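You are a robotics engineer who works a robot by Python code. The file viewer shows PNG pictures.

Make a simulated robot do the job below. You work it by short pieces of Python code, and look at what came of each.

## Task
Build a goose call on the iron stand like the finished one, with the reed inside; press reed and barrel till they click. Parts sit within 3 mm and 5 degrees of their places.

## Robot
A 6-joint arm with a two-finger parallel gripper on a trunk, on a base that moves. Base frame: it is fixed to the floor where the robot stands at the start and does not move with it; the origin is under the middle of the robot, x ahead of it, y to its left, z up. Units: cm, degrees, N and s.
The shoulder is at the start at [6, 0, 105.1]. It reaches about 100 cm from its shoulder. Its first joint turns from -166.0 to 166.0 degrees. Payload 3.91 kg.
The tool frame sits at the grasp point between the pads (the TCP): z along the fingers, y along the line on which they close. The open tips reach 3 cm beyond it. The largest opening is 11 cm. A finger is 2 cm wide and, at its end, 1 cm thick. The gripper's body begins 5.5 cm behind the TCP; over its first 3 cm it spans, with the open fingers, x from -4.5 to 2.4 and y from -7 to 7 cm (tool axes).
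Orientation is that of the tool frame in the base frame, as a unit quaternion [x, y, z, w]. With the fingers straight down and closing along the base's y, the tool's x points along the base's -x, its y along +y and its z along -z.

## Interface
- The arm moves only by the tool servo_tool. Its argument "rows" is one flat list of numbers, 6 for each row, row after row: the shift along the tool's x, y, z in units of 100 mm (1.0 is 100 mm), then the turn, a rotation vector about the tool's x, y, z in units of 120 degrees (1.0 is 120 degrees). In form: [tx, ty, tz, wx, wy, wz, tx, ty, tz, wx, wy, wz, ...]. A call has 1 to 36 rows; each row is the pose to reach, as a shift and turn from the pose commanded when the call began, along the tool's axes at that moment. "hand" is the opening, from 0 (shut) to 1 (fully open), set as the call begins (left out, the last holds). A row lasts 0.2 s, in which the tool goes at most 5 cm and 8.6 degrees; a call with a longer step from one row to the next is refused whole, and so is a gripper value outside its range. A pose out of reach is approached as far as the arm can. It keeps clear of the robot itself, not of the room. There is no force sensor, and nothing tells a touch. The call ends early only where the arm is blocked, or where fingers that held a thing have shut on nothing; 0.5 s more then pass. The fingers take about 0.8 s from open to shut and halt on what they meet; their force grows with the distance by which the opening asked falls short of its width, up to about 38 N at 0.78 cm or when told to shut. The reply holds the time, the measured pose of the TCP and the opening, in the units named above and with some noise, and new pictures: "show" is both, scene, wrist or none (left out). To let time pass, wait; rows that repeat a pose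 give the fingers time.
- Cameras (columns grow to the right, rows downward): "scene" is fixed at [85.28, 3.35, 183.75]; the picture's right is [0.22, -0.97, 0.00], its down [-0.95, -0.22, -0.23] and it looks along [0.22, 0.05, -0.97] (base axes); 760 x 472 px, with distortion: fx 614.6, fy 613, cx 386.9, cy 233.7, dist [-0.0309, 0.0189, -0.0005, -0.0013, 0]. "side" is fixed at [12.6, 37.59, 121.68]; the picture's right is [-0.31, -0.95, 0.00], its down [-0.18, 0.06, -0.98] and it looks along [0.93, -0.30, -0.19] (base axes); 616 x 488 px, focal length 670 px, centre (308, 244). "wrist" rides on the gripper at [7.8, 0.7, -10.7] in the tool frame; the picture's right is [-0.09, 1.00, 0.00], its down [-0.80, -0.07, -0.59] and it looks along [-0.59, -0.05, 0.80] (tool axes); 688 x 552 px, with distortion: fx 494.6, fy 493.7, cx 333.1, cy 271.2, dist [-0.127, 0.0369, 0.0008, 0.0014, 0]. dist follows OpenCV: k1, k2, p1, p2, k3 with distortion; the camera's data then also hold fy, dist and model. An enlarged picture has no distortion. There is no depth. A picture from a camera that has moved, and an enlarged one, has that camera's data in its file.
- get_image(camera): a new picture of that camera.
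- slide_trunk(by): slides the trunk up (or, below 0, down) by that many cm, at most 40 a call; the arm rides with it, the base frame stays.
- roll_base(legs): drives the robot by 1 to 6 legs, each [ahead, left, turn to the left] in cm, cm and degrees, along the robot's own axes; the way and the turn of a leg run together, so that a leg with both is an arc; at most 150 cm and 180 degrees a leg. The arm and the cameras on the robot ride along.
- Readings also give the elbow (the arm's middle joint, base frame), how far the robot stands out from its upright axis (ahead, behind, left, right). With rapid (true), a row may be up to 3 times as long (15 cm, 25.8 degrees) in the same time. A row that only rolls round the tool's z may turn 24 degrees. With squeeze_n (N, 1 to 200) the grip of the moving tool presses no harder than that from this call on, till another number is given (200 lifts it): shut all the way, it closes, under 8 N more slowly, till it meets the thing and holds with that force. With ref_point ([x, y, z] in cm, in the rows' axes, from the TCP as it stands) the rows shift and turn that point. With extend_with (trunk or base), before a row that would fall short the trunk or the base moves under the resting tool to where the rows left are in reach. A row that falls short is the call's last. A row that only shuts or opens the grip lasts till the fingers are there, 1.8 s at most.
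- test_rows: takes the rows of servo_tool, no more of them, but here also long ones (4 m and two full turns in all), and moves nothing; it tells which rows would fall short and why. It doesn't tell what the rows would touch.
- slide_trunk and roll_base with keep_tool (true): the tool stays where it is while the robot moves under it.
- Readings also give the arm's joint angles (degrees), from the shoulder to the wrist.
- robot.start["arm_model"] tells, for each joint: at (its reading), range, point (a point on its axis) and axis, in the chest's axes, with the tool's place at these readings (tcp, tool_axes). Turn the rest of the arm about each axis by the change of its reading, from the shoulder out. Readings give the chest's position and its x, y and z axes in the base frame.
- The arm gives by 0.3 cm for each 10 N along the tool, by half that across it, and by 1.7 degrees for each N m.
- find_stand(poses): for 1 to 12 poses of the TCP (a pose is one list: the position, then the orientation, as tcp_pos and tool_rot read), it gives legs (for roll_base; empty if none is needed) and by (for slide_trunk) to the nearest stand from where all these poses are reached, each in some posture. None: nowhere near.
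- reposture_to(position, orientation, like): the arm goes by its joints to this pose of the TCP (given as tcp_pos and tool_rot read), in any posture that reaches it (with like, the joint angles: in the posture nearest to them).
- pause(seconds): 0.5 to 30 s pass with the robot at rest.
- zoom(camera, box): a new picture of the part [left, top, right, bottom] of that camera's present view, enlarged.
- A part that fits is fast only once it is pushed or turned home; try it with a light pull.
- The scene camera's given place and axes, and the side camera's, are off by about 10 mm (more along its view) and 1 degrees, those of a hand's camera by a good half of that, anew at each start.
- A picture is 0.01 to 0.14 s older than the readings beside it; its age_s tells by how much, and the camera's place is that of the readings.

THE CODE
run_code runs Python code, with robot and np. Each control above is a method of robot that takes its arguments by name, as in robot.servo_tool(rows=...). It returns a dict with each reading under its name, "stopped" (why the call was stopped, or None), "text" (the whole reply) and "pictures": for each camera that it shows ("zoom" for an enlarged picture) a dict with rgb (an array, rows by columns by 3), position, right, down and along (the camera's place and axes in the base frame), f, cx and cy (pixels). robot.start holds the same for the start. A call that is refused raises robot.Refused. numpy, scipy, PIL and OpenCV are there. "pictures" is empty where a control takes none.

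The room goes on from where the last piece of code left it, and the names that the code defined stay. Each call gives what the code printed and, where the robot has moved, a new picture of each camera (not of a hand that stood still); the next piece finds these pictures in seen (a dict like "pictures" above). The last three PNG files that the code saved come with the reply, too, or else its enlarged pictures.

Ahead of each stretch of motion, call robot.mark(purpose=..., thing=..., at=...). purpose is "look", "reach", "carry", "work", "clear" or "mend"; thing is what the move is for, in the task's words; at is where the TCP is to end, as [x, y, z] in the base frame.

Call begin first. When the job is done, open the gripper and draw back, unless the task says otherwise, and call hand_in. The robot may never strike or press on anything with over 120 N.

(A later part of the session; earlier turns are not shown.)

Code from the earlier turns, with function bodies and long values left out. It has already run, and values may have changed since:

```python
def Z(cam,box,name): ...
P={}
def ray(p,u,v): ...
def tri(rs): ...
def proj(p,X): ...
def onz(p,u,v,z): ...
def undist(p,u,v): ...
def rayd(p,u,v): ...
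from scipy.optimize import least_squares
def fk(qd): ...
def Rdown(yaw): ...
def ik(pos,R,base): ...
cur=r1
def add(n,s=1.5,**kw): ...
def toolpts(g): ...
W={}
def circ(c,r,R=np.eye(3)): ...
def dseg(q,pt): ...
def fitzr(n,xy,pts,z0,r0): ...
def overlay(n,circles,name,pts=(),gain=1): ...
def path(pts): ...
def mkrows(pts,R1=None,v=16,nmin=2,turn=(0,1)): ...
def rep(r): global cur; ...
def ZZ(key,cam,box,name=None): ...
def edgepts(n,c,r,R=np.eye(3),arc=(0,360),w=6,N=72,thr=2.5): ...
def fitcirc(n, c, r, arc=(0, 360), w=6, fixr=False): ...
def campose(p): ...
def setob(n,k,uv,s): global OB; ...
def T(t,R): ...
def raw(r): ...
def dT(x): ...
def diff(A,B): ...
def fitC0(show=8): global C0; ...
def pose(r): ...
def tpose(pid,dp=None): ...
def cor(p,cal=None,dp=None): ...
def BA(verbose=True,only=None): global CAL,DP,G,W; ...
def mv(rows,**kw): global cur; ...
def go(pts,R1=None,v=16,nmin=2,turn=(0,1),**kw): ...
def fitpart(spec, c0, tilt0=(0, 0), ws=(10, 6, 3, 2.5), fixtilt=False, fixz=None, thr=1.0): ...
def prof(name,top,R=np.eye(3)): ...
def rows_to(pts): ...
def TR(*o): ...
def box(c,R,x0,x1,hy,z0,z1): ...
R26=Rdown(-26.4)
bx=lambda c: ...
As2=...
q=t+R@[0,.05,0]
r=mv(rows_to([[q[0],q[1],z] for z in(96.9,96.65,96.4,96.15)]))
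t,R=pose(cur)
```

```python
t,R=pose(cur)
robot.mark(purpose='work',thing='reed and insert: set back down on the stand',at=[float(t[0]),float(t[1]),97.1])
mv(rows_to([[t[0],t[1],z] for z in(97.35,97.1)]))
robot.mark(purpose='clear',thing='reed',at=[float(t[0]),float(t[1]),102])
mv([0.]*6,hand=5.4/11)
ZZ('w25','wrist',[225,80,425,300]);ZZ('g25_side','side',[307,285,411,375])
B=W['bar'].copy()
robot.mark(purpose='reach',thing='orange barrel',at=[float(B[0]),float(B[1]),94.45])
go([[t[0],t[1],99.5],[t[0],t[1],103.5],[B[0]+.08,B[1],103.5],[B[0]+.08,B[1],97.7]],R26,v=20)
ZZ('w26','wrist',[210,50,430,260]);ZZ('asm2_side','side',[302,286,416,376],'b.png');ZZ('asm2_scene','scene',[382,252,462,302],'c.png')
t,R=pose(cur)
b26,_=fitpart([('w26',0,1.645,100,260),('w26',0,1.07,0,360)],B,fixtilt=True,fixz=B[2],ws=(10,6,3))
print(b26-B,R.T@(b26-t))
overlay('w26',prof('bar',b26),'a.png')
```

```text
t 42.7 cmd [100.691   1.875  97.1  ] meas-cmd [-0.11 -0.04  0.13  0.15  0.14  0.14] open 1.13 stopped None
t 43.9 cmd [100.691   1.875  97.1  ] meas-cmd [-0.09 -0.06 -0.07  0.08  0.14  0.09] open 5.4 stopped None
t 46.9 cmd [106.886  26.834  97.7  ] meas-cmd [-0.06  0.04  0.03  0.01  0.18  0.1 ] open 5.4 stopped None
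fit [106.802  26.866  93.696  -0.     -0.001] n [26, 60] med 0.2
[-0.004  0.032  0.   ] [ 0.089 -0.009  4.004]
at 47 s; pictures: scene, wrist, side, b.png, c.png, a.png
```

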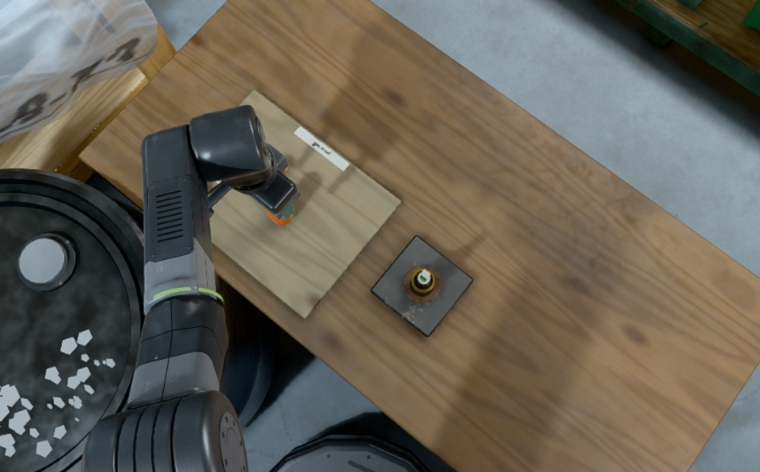

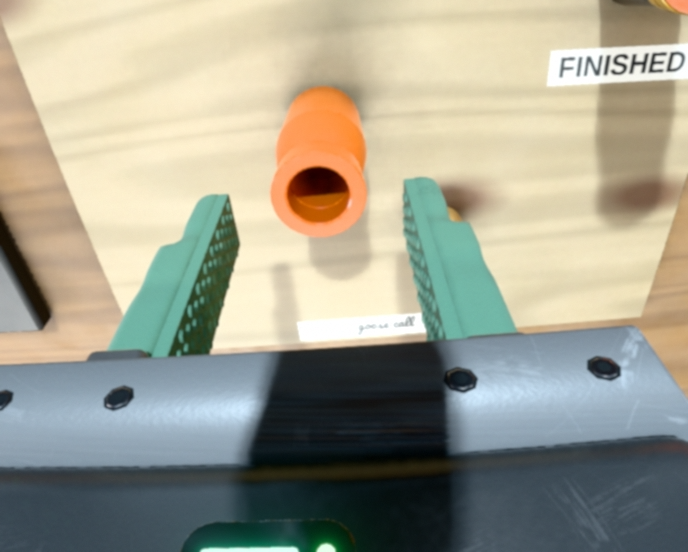

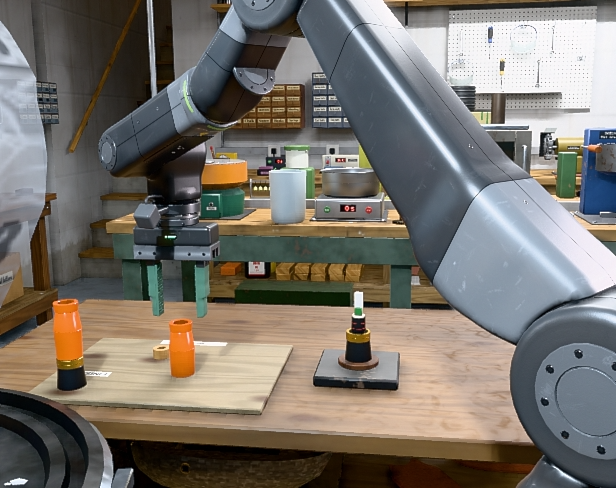

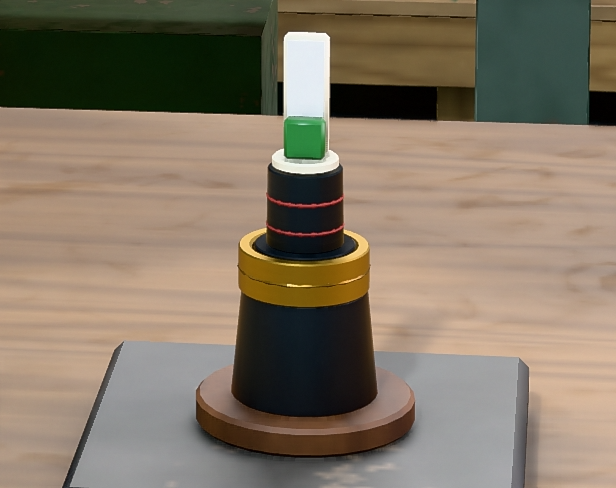

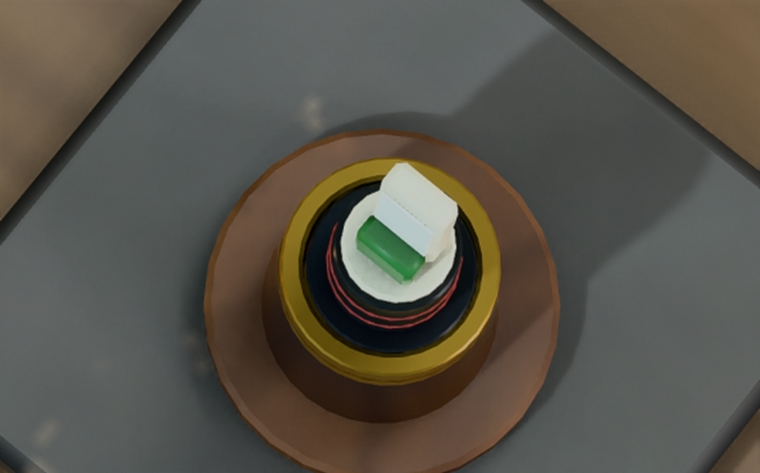

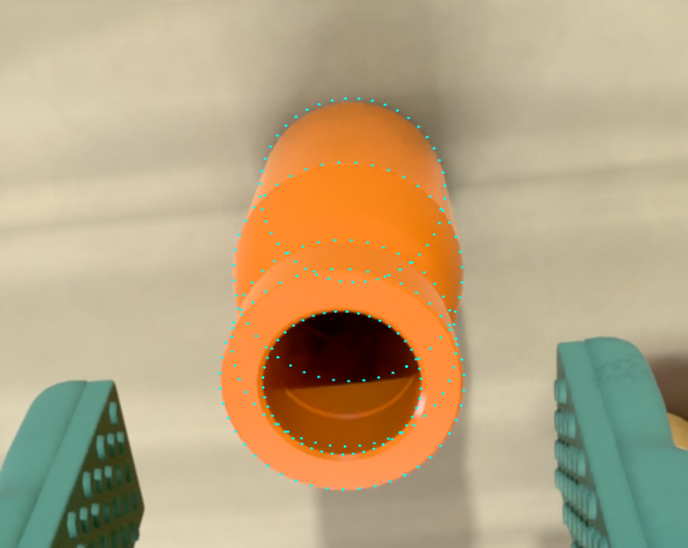

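```python
go([[b26[0]+.02,b26[1]-.01,94.45]],v=10,nmin=3)
mv([0.]*6,hand=0)
ZZ('w28','wrist',[200,80,440,330]);ZZ('g28_side','side',[120,288,244,386])
t,R=pose(cur)
b28,Rb28=fitpart([('w28',0,1.645,130,230),('w28',0,1.07,0,360),('w28',7.77,1.70,-55,55),('g28_side',7.77,1.70,-80,80)],b26,ws=(10,6,3))
print(R.T@(b28-t),R.T@(b28-7.77*Rb28[:,2]-t))
overlay('w28',prof('bar',b28,Rb28),'a.png');overlay('g28_side',prof('bar',b28,Rb28),'b.png')
```

```text
t 48.0 cmd [106.822  26.856  94.45 ] meas-cmd [-0.08  0.1   0.09  0.03  0.21  0.13] open 5.4 stopped None
t 49.0 cmd [106.822  26.856  94.45 ] meas-cmd [-0.    0.1   0.1  -0.1  -0.06  0.2 ] open 3.12 stopped None
fit [106.719  26.946  93.759  -0.367   0.359] n [0, 33, 18, 26] med 0.32
[0.132 0.035 0.691] [ 0.154 -0.031  8.461]
at 49 s; pictures: scene, wrist, side, a.png, b.png
```

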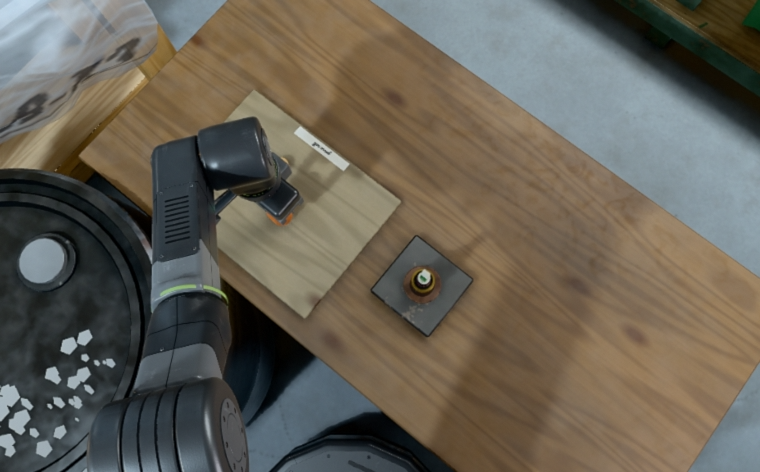

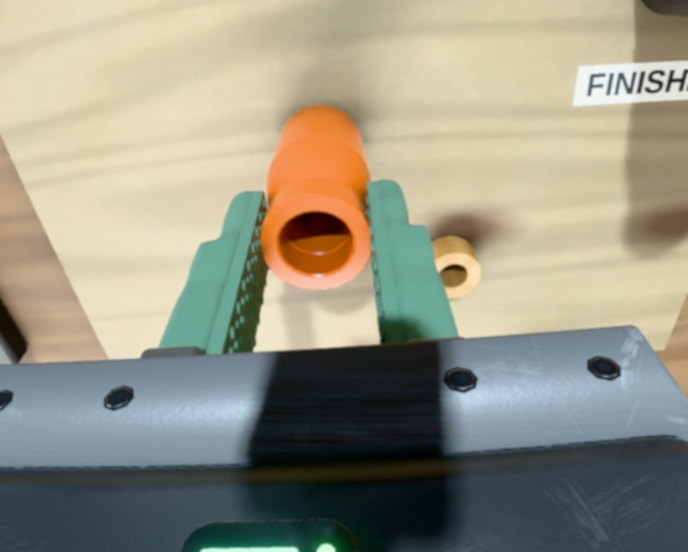

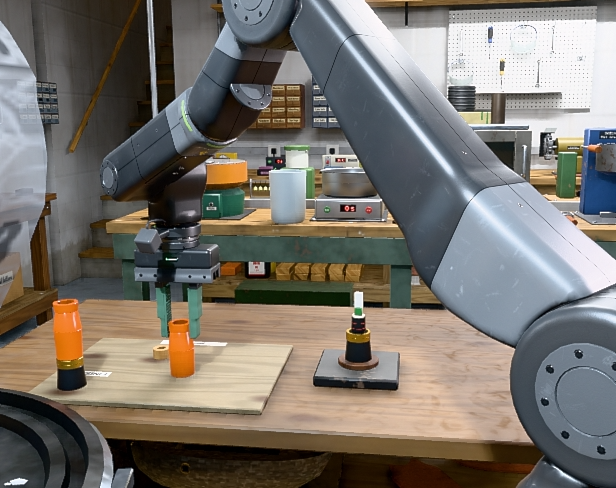

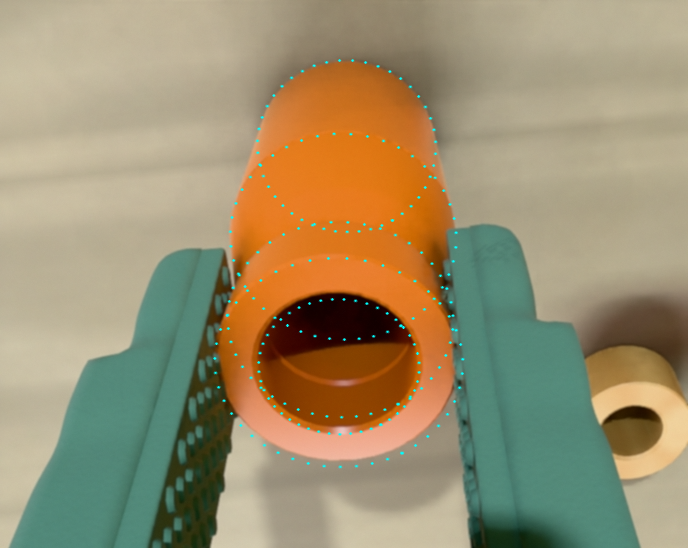

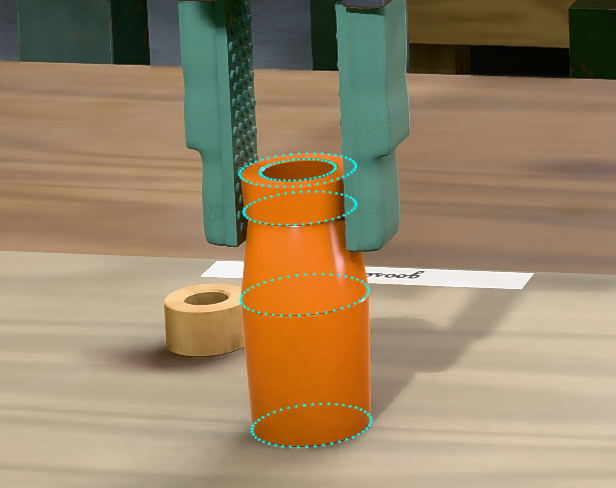

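```python
t,R=pose(cur)
b28,Rb28=fitpart([('w28',0,1.645,130,230),('w28',0,1.07,0,360),('w28',7.77,1.70,-55,55)],t+R@[.2,0,.8],ws=(12,6,3),fixz=93.69)
bt=R.T@(b28-t);print(bt,R.T@(b28-7.77*Rb28[:,2]-t))
A=np.array([100.63,1.88,93.78]);q=A-R26[:,0]*.15
robot.mark(purpose='carry',thing='orange barrel over the reed onto the insert',at=[float(q[0]),float(q[1]),100.1])
go([[t[0],t[1],109.5],[q[0]+2,q[1]+8,109.5],[q[0],q[1],109.3],[q[0],q[1],107.3]],R26,v=18)
ZZ('w29','wrist',[200,30,440,310]);ZZ('g29_side','side',[280,215,440,375])
t,R=pose(cur)
b29,Rb29=fitpart([('w29',0,1.645,130,230),('w29',0,1.07,0,360),('w29',7.77,1.70,-55,55)],t+R@bt,ws=(10,6,3),fixz=t[2]-bt[2])
print(R.T@(b29-t),R.T@(b29-7.77*Rb29[:,2]-t))
overlay('w29',prof('bar',b29,Rb29)+prof('ins',A)[-1:],'a.png');overlay('g29_side',prof('bar',b29,Rb29),'b.png')
```

```text
fit [106.647  26.968  93.69   -0.601  -0.323] n [16, 60, 18] med 0.45
[0.207 0.022 0.76 ] [ 0.131 -0.031  8.53 ]
t 52.5 cmd [100.764   1.813 107.3  ] meas-cmd [-0.1   0.05  0.04 -0.05 -0.03  0.21] open 3.11 stopped None
fit [100.59    1.92  106.539  -0.548  -0.259] n [16, 58, 17] med 0.54
[0.203 0.018 0.761] [ 0.139 -0.033  8.53 ]
at 53 s; pictures: scene, wrist, side, a.png, b.png
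```

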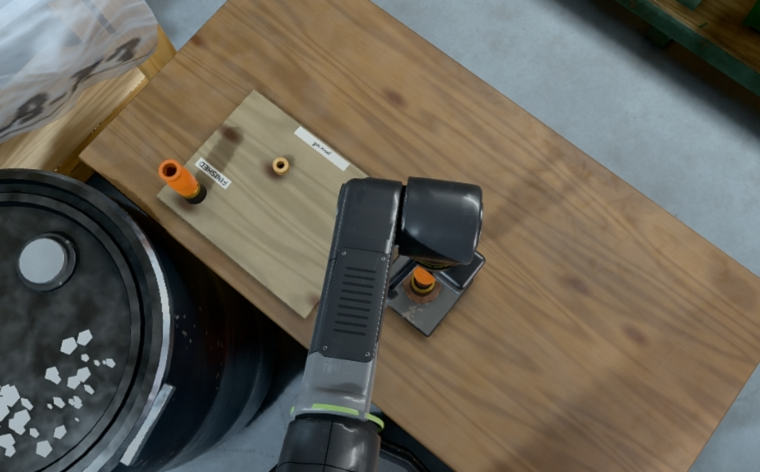

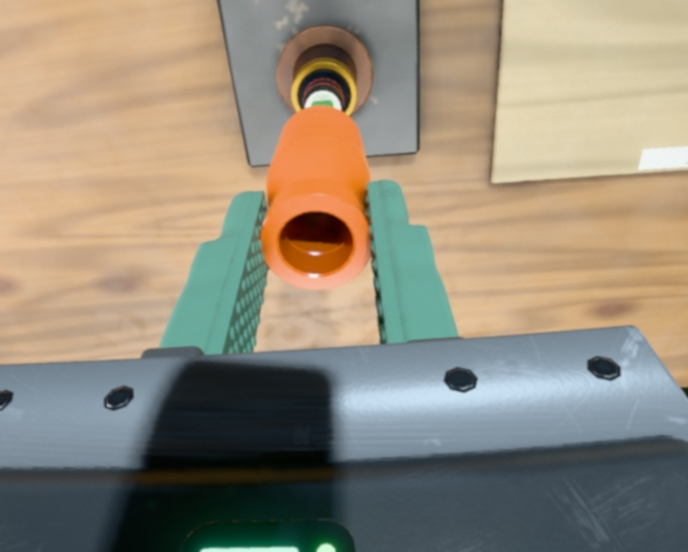

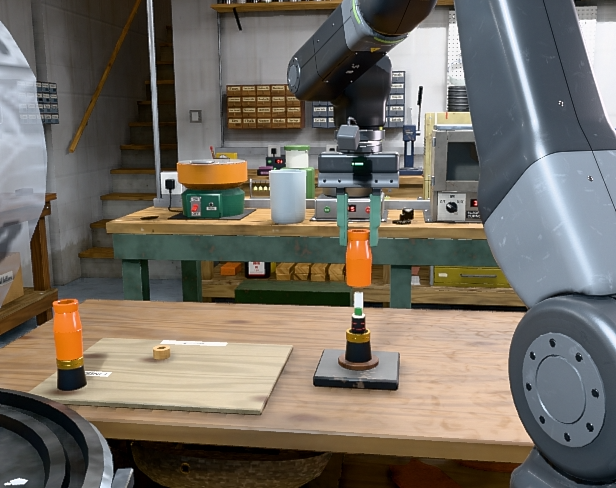

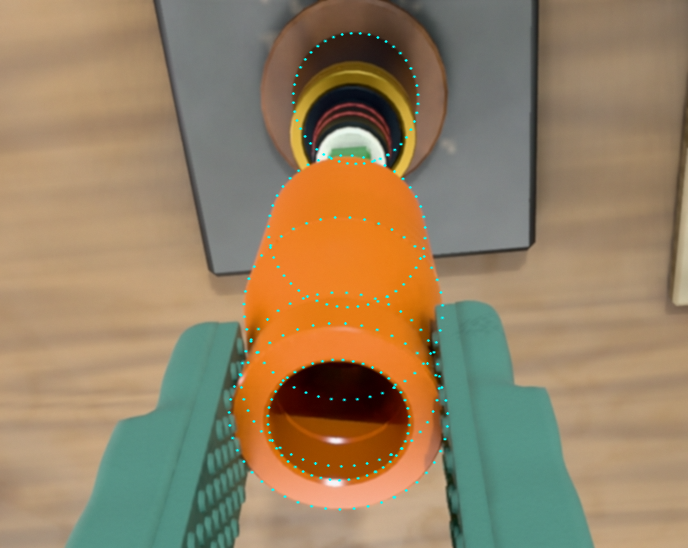

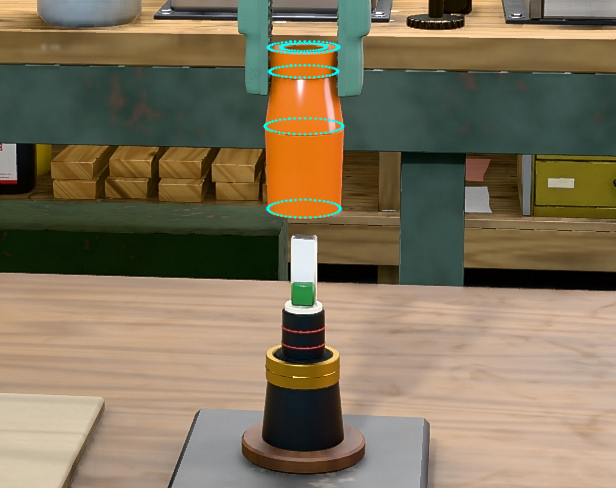

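```python
t,R=pose(cur);bb=np.array([.135,-.02,8.53])
a29,_=fitpart([('w29',3.4,1.77,-80,80),('w29',6.38,1.99,-80,80),('w29',-.05,.905,-70,70)],A,fixtilt=True,fixz=93.78,ws=(5,3))
d=R.T@(a29-t)-bb;print(d)
q=t+R@[np.clip(d[0],-.1,.1)*.6,np.clip(d[1],-.1,.1)*.6,0]
go([q-[0,0,1],[q[0],q[1],102.85]],v=6)
ZZ('w30','wrist',[240,30,410,190]);ZZ('g30_side','side',[307,285,411,377]);ZZ('w30b','wrist',[200,30,440,310])
t,R=pose(cur)
a30,_=fitpart([('w30',3.4,1.77,-70,70),('w30',6.38,1.99,-80,80)],A,fixtilt=True,fixz=93.78,ws=(7,4,3))
b30,_=fitpart([('w30',0,1.70,-55,55)],t+R@bb,fixtilt=True,fixz=t[2]-8.53,ws=(6,3))
print(R.T@(a30-b30),R.T@(b30-t))
overlay('w30',[(b30,1.7),(a30-[0,0,3.4],1.77),(a30-[0,0,6.38],1.99)],'a.png',gain=1.3)
As3,_=fitpart([('asm2_scene',-.2,.905,-120,120),('asm2_side',3.4,1.77,-80,80),('asm2_side',6.38,1.99,-85,85)],As2,ws=(5,3,2.5),fixtilt=True)
overlay('g30_side',[(b30+As3-a30,1.7),(As3,1.0)],'b.png',gain=1.2)
```

```text
fit [100.587   1.872  93.78   -0.001  -0.001] n [21, 26, 23] med 0.23
[ 0.049 -0.006  4.99 ]
t 54.0 cmd [100.736   1.823 102.85 ] meas-cmd [ 0.04 -0.11 -0.07 -0.05 -0.05  0.2 ] open 3.11 stopped None
fit [100.717   1.844  93.78   -0.      0.   ] n [21, 4] med 0.47
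fit [100.601   1.863  94.32   -0.      0.   ] n [17] med 0.22
[-0.113  0.034  0.54 ] [ 0.139 -0.024  8.53 ]
fit [100.57    1.838  93.78    0.002  -0.   ] n [40, 24, 28] med 0.43
at 54 s; pictures: scene, wrist, side, a.png, b.png
```

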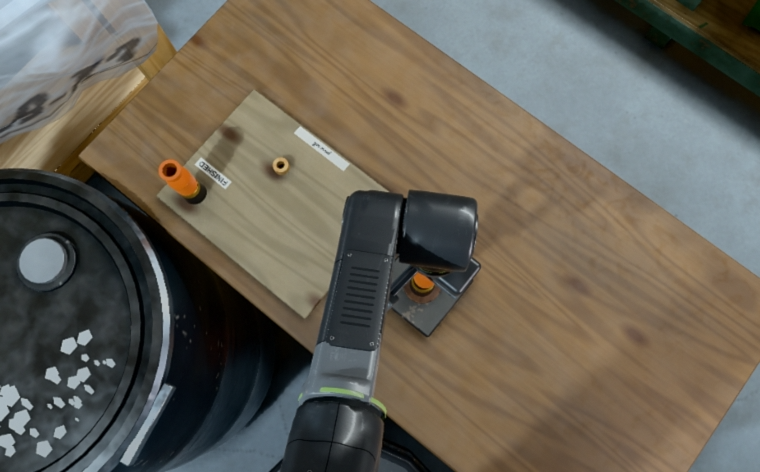

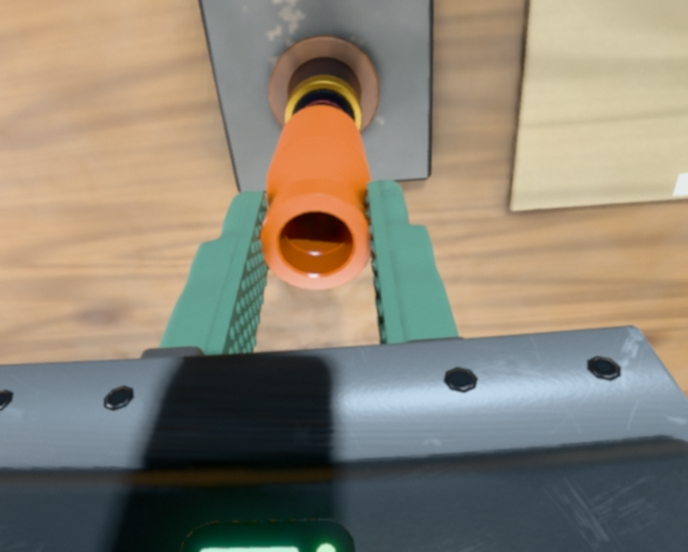

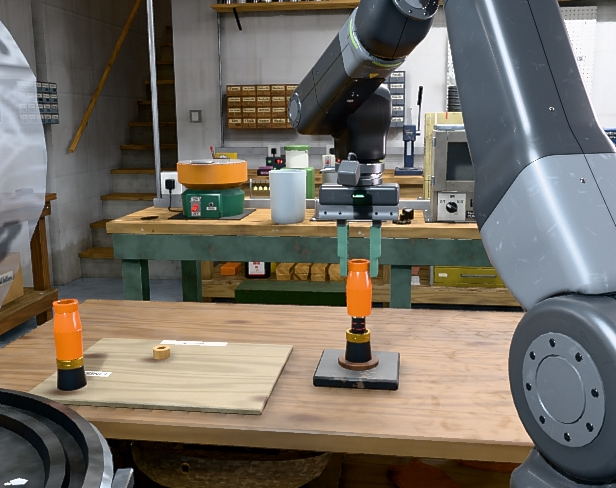

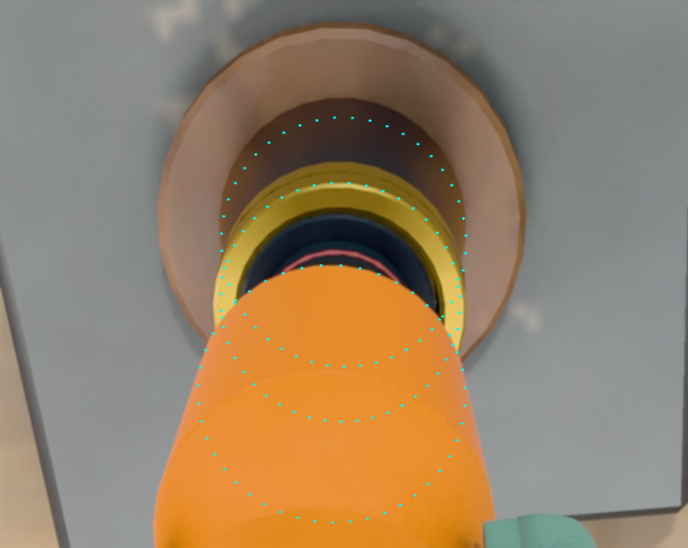

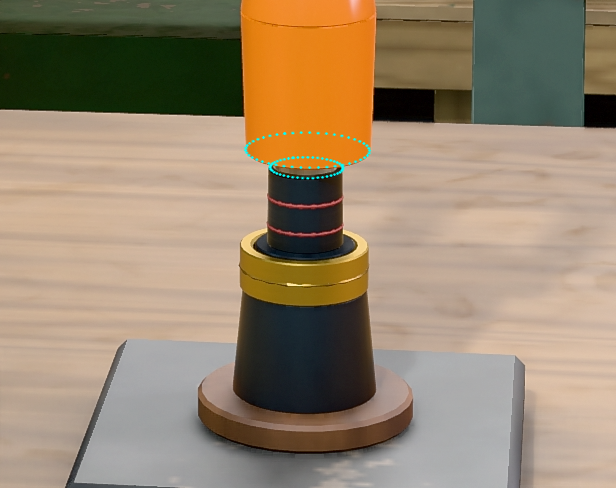

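```python
a30,_=fitpart([('w30',3.4,1.77,-60,60),('w30',6.38,1.99,-80,80)],a30+R[:,0]*.3,fixtilt=True,fixz=93.78,ws=(6,4,3))
print(R.T@(a30-b30))
for sp in([('w30',6.38,1.99,-80,80)],[('w30',2.2,1.36,-70,70)],[('w30',3.4,1.77,-60,60)]):
    x,_=fitpart(sp,a30,fixtilt=True,fixz=93.78,ws=(4,3));print(sp,R.T@(x-b30))
# the same edges against the tenon's top in the earlier, unhidden view
t2,R2=tpose(P['w25']['pid'])
for sp in([('w25',6.38,1.99,-80,80)],[('w25',2.2,1.36,-70,70)],[('w25',3.4,1.77,-60,60)],[('w25',-.2,.905,60,120),('w25',-.2,.905,-120,-60),('w25',0,.905,-40,40)]):
    x,_=fitpart(sp,t2+R2@[.09,0,3.32],fixtilt=True,fixz=93.78,ws=(5,3));print(sp,R2.T@(x-t2))
overlay('w30',[(b30,1.7),(a30-[0,0,3.4],1.77),(a30-[0,0,6.38],1.99),(a30-[0,0,2.2],1.36)],'a.png',gain=1.3)
ZZ('g30_scene','scene',[382,252,462,302])
overlay('g30_scene',[(b30+As3-a30,1.7),(As3-[0,0,2.25],1.77)],'c.png',gain=1.3)
overlay('g30_side',[(b30+As3-a30,1.7),(As3,1.0)],'b.png',gain=1.2)
```

```text
fit [100.471   1.989  93.78   -0.002   0.002] n [20, 26] med 0.51
[0.172 0.055 0.54 ]
fit [100.465   1.983  93.78    0.      0.   ] n [26] med 0.22
[('w30', 6.38, 1.99, -80, 80)] [0.174 0.047 0.54 ]
fit [100.446   1.994  93.78    0.      0.   ] n [23] med 0.24
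[('w30', 2.2, 1.36, -70, 70)] [0.197 0.049 0.54 ]
fit [100.483   2.006  93.78    0.      0.   ] n [20] med 0.24
[('w30', 3.4, 1.77, -60, 60)] [0.168 0.075 0.54 ]
fit [100.603   1.915  93.78    0.      0.   ] n [26] med 0.22
[('w25', 6.38, 1.99, -80, 80)] [ 0.096 -0.003  3.32 ]
fit [100.573   1.933  93.78    0.      0.   ] n [18] med 0.21
[('w25', 2.2, 1.36, -70, 70)] [ 0.131 -0.     3.32 ]
fit [100.61    1.938  93.78    0.      0.   ] n [20] med 0.13
[('w25', 3.4, 1.77, -60, 60)] [0.1   0.021 3.32 ]
fit [100.607   1.897  93.78    0.      0.   ] n [9, 10, 13] med 0.24
[('w25', -0.2, 0.905, 60, 120), ('w25', -0.2, 0.905, -120, -60), ('w25', 0, 0.905, -40, 40)] [ 0.085 -0.017  3.32 ]
at 54 s; pictures: a.png, c.png, b.png
```

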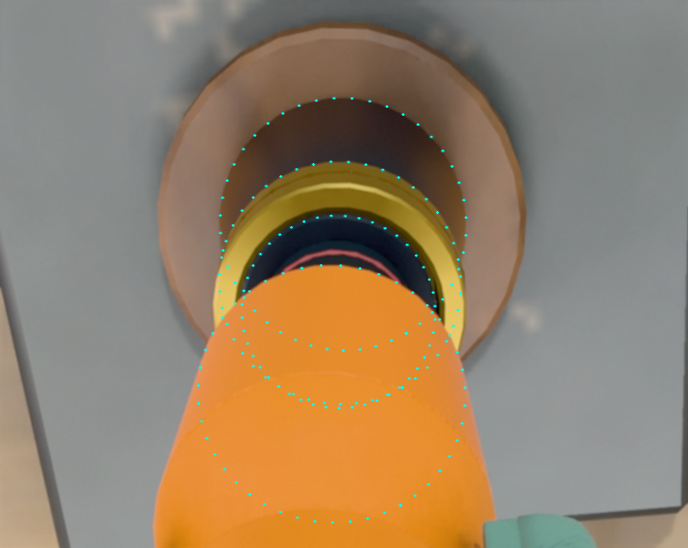

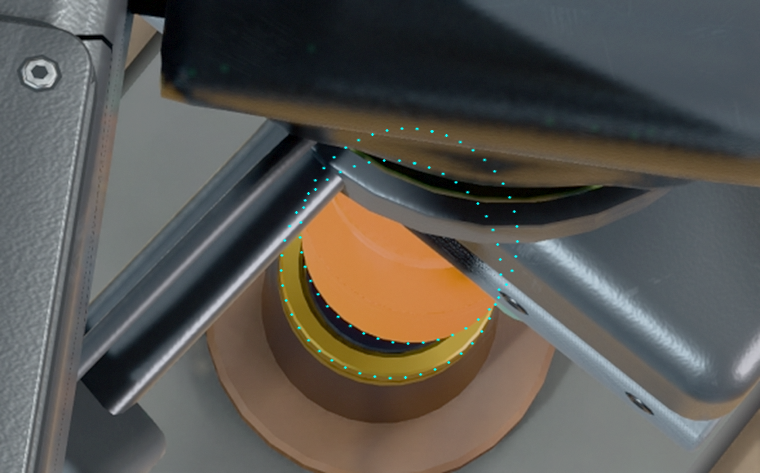

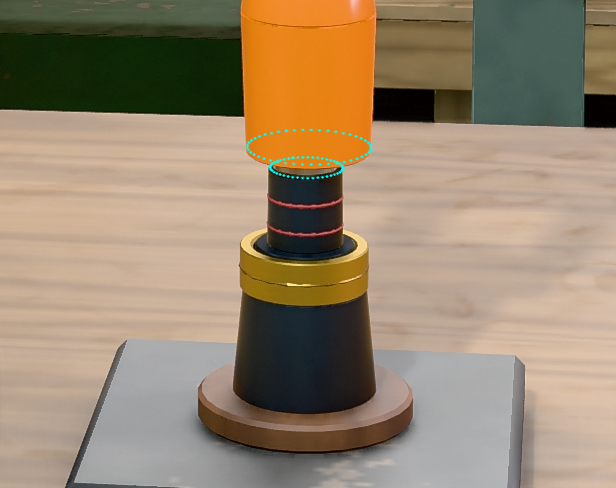

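```python
t,R=pose(cur);q=t+R@[.12,.04,0]
robot.mark(purpose='work',thing='orange barrel: press onto the insert till it clicks',at=[float(q[0]),float(q[1]),100.1])
mv(rows_to([[q[0],q[1],z] for z in(102.75,102.55,102.3,102.0,101.6,101.15,100.7,100.35,100.1)]))
ZZ('w31','wrist',[200,30,440,310],'a.png');ZZ('g31_side','side',[295,268,425,377],'b.png');
```

```text
t 56.3 cmd [100.646   1.912 100.1  ] meas-cmd [-0.17  0.02  0.48 -0.17 -0.4   0.14] open 3.11 stopped None
at 56 s; pictures: scene, wrist, side, a.png, b.png
```

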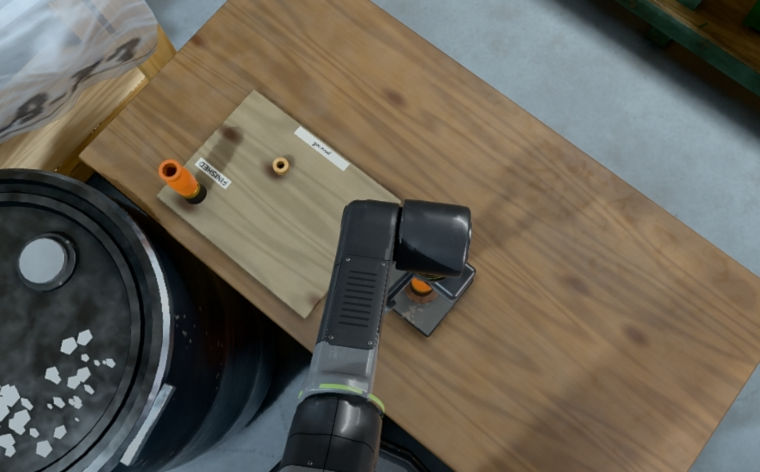

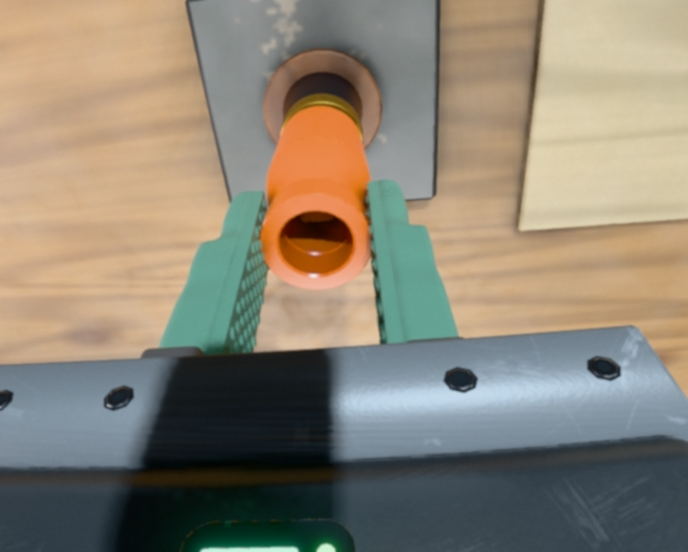

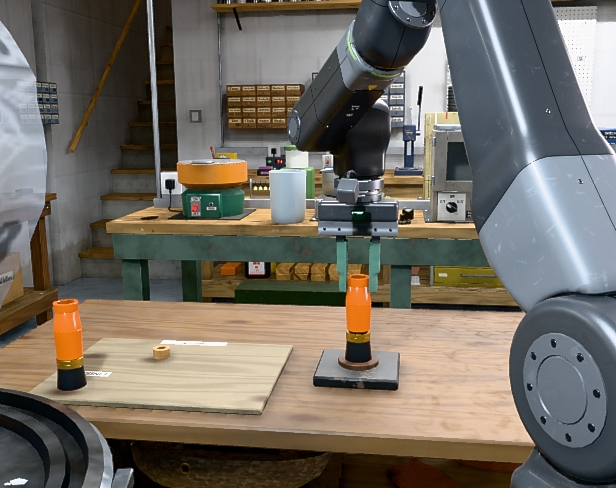

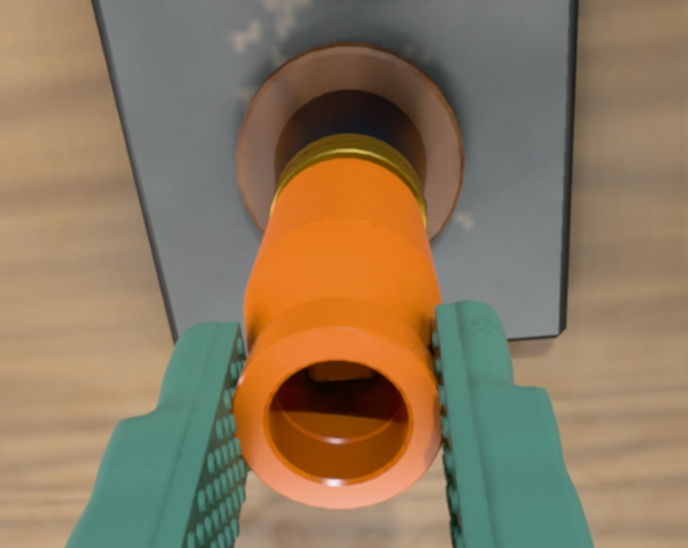

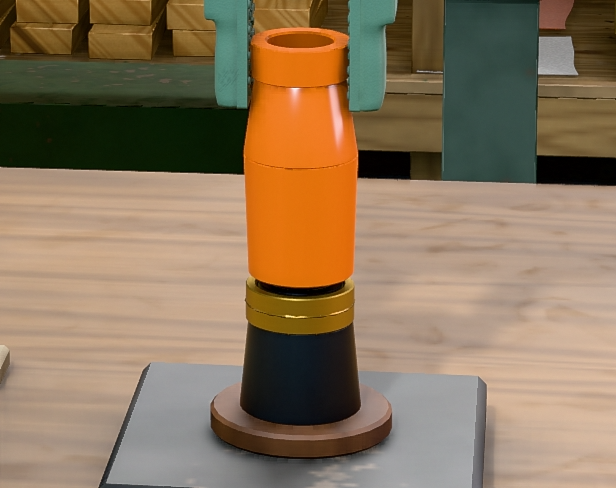

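```python
cur['loaded']=True
t,R=pose(cur)
r=mv(rows_to([[t[0]+.02,t[1],z] for z in(99.85,99.6,99.35,99.1)]));r['loaded']=True
ZZ('w32','wrist',[200,30,440,310],'a.png');ZZ('g32_side','side',[295,268,425,377],'b.png');
```

```text
t 57.3 cmd [100.666   1.912  99.1  ] meas-cmd [-0.09 -0.09  1.2   0.07 -0.08  0.26] open 3.11 stopped None
at 57 s; pictures: scene, wrist, side, a.png, b.png
```

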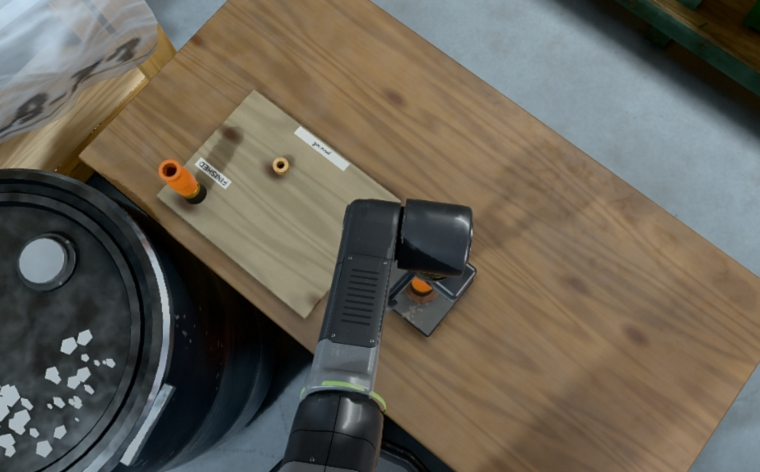

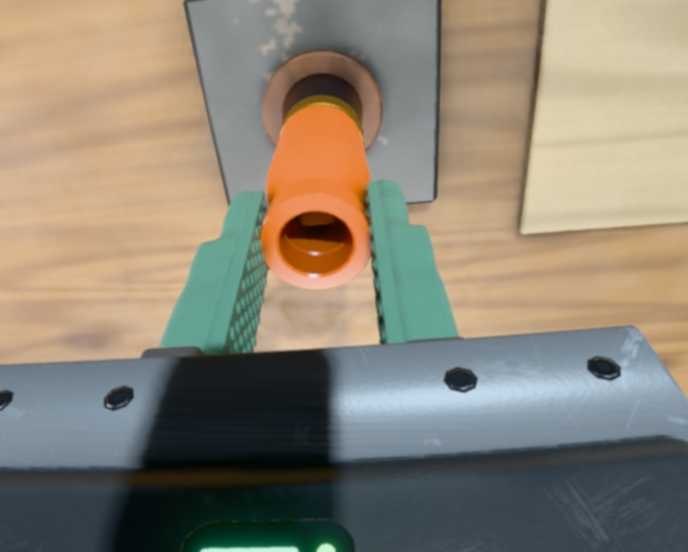

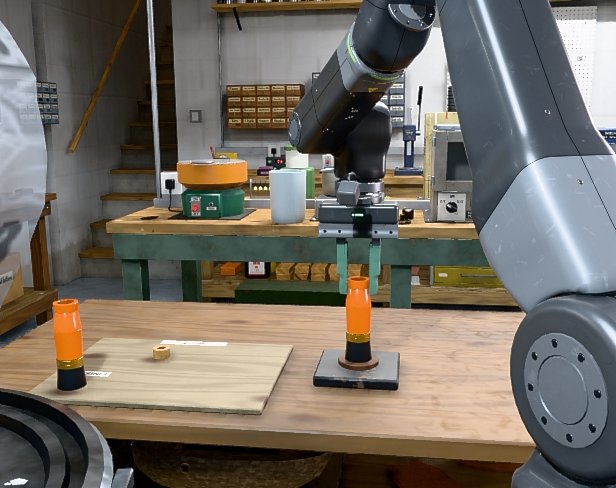

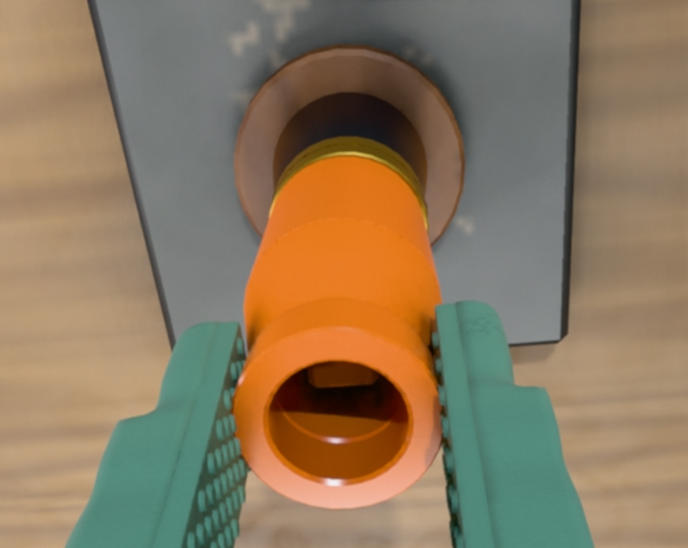

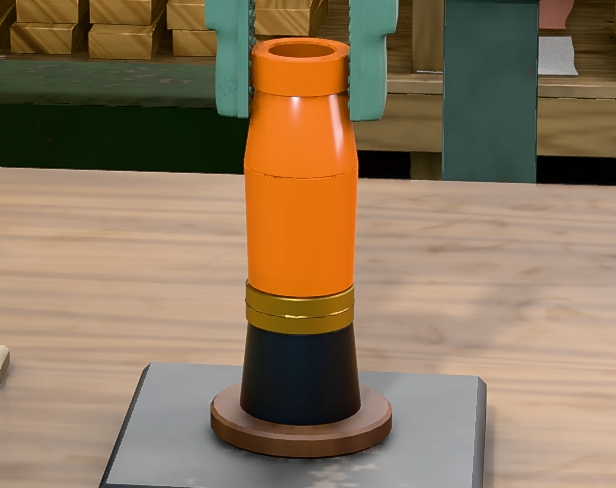

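```python
def heights(n,xy,z0):
    out=[]
    for h,r_,a in[(0,1.99,(-70,70)),(3.0,1.77,(-60,60)),(8.22,1.83,(-60,60)),(12.0,1.64,(130,230)),(12.0,1.07,(-60,60))]:
        p=cor(P[n]);c=np.array([xy[0],xy[1],z0+h]);v=p['position']-c;az=np.degrees(np.arctan2(v[1],v[0]))
        e=edgepts(n,c,r_,arc=(az+a[0],az+a[1]),w=4,N=20,thr=.7)
        s=least_squares(lambda z:[dseg(proj(p,circ([xy[0],xy[1],z[0]],r_)),pt) for pt in e],[c[2]+.01],loss='soft_l1');out.append(s.x[0])
    return np.array(out)-out[0],out[0]
print(heights('fin_side',W['fin'],85.93));print(heights('g32_side',As3+[.02,.04,0],87.39))
t,R=pose(cur)
robot.mark(purpose='work',thing='orange barrel: light pull to check the click',at=[float(t[0]),float(t[1]),100.7])
mv(rows_to([[t[0]+.03,t[1]-.03,z] for z in(99.6,100.1,100.5,100.7)]))
ZZ('w33','wrist',[200,30,440,310],'a.png');ZZ('g33_side','side',[295,268,425,377],'b.png');
```

```text
(array([ 0.   ,  2.994,  8.186, 12.016, 11.994]), np.float64(86.00683749644921))
(array([ 0.   ,  3.002,  8.279, 12.031, 12.003]), np.float64(87.39470527202923))
t 58.4 cmd [100.696   1.882 100.7  ] meas-cmd [-0.19 -0.09  0.06  0.06 -0.09  0.12] open 3.11 stopped None
at 58 s; pictures: scene, wrist, side, a.png, b.png
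```

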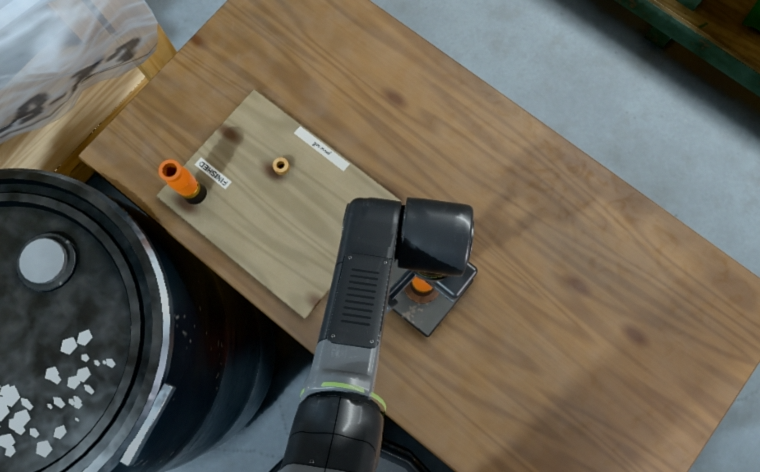

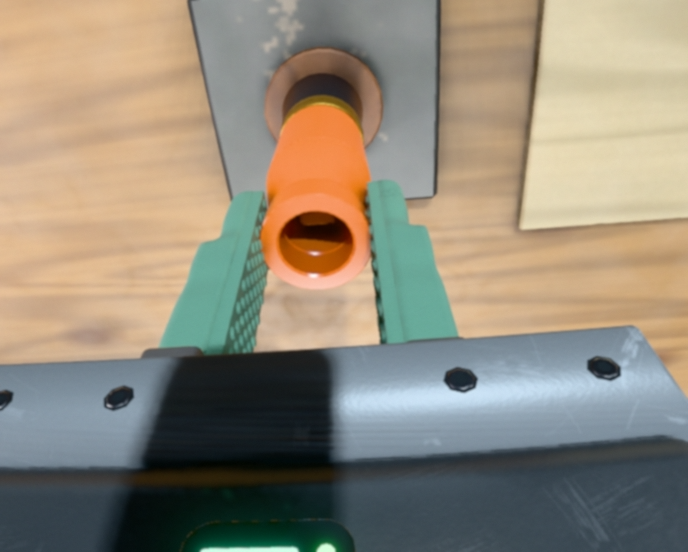

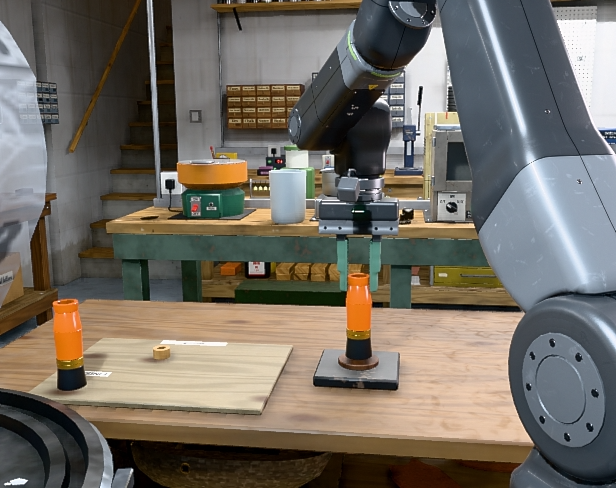

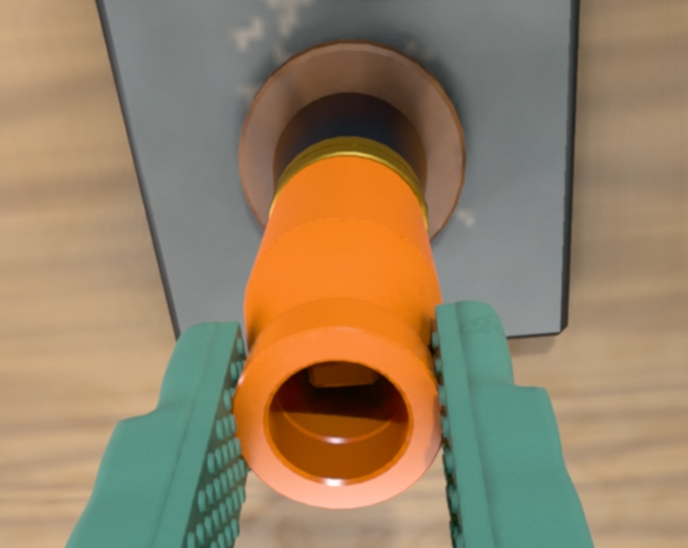

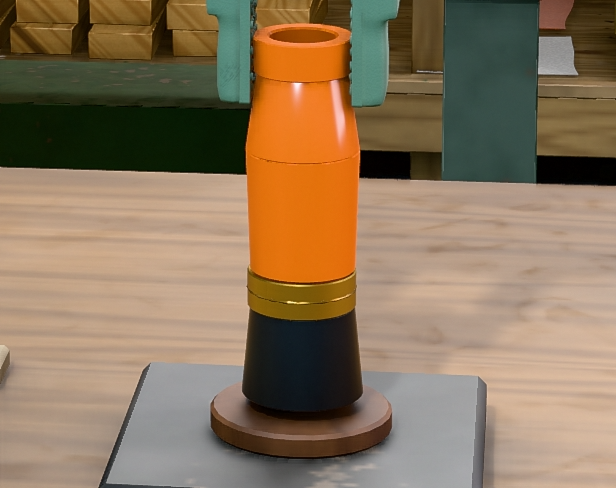

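```python
t,R=pose(cur)
robot.mark(purpose='work',thing='goose call: set back down on the iron stand',at=[float(t[0]),float(t[1]),100.15])
mv(rows_to([[t[0],t[1]+.02,z] for z in(100.4,100.12)]))
end=[t[0]-7,t[1]+2,112]
robot.mark(purpose='clear',thing='goose call on the iron stand',at=[float(x) for x in end])
mv([0.]*6,hand=.7)
go([[t[0],t[1],104],[t[0],t[1],109],end],v=18)
ZZ('end_side','side',[295,268,425,377],'a.png');ZZ('end_all','side',[30,250,420,420],'b.png');ZZ('end_scene','scene',[140,110,490,345],'c.png')
print(heights('end_side',As3+[.02,.04,0],87.39))
ZZ('end_w','wrist',[200,100,440,340])
ce,Re=fitpart([('end_side',0,1.64,110,250),('end_side',12.0,1.99,-85,85),('end_side',9.0,1.77,-80,80),('end_w',0,1.07,0,360),('end_w',0,1.645,110,250),('end_w',12.0,1.99,-70,70)],[100.6,1.86,99.39],ws=(10,6,3))
print('foot',ce-12*Re[:,2],'pin',W['pin'])
```

```text
t 59.1 cmd [100.696   1.902 100.12 ] meas-cmd [-0.15 -0.16  0.16  0.01 -0.19  0.17] open 3.11 stopped None
t 60.3 cmd [100.696   1.902 100.12 ] meas-cmd [-0.21 -0.13  0.02 -0.01 -0.07  0.13] open 7.71 stopped None
t 62.3 cmd [ 93.696   3.882 112.   ] meas-cmd [-0.11 -0.11  0.03  0.01 -0.09  0.18] open 7.71 stopped None
(array([ 0.   ,  3.005,  8.268, 12.03 , 12.009]), np.float64(87.40889670011094))
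fit [100.487   1.949  99.453  -0.401  -0.004] n [23, 28, 24, 58, 23, 23] med 0.26
foot [100.488   1.865  87.454] pin [100.636   1.8    90.356]
at 62 s; pictures: scene, wrist, side, a.png, b.png, c.png
```

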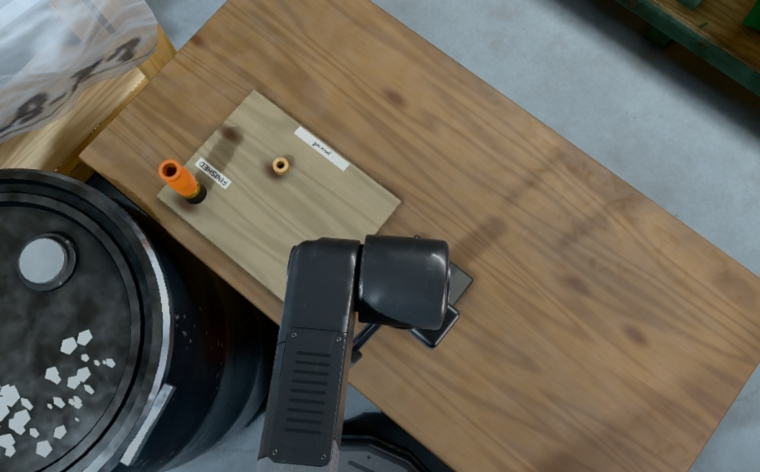

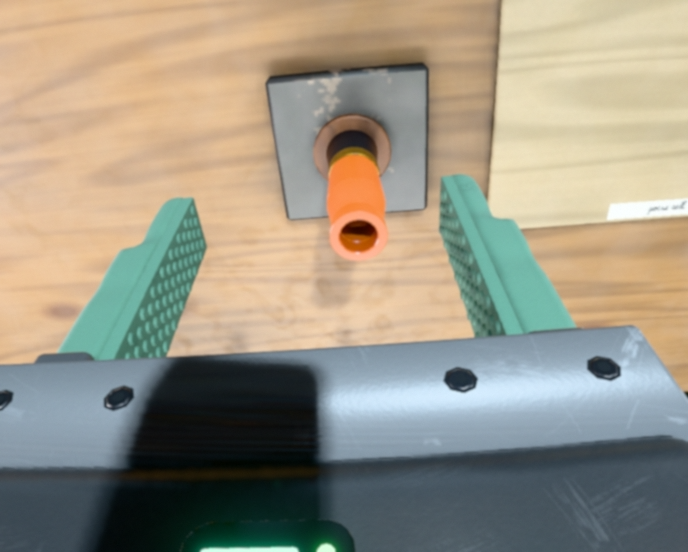

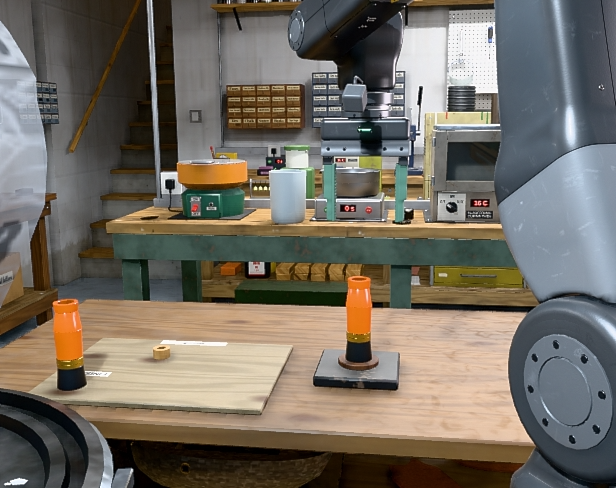

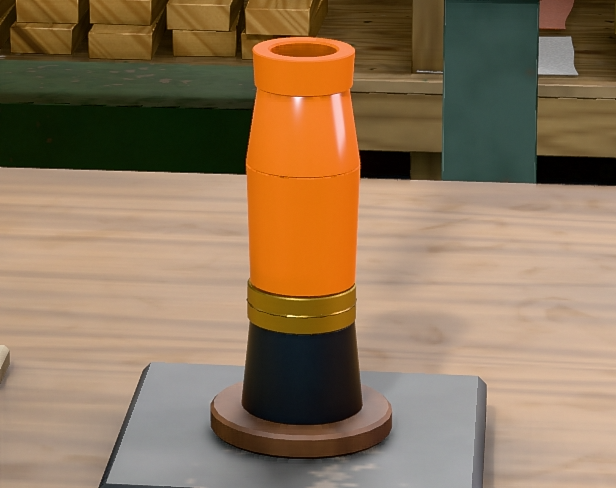

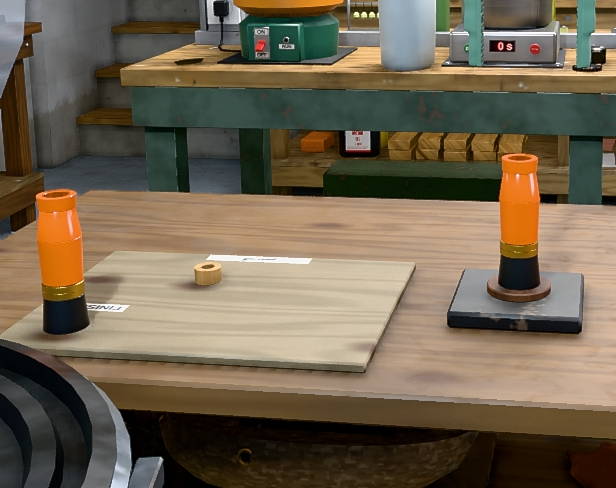

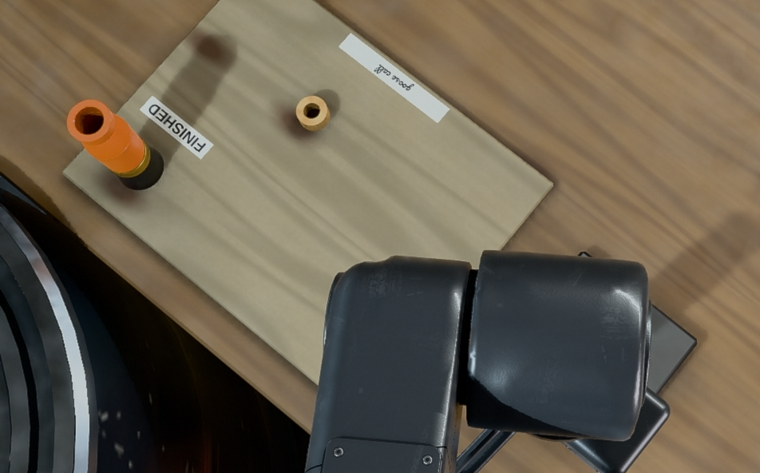

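Request:
hand_in()

```text
Handed in.
```

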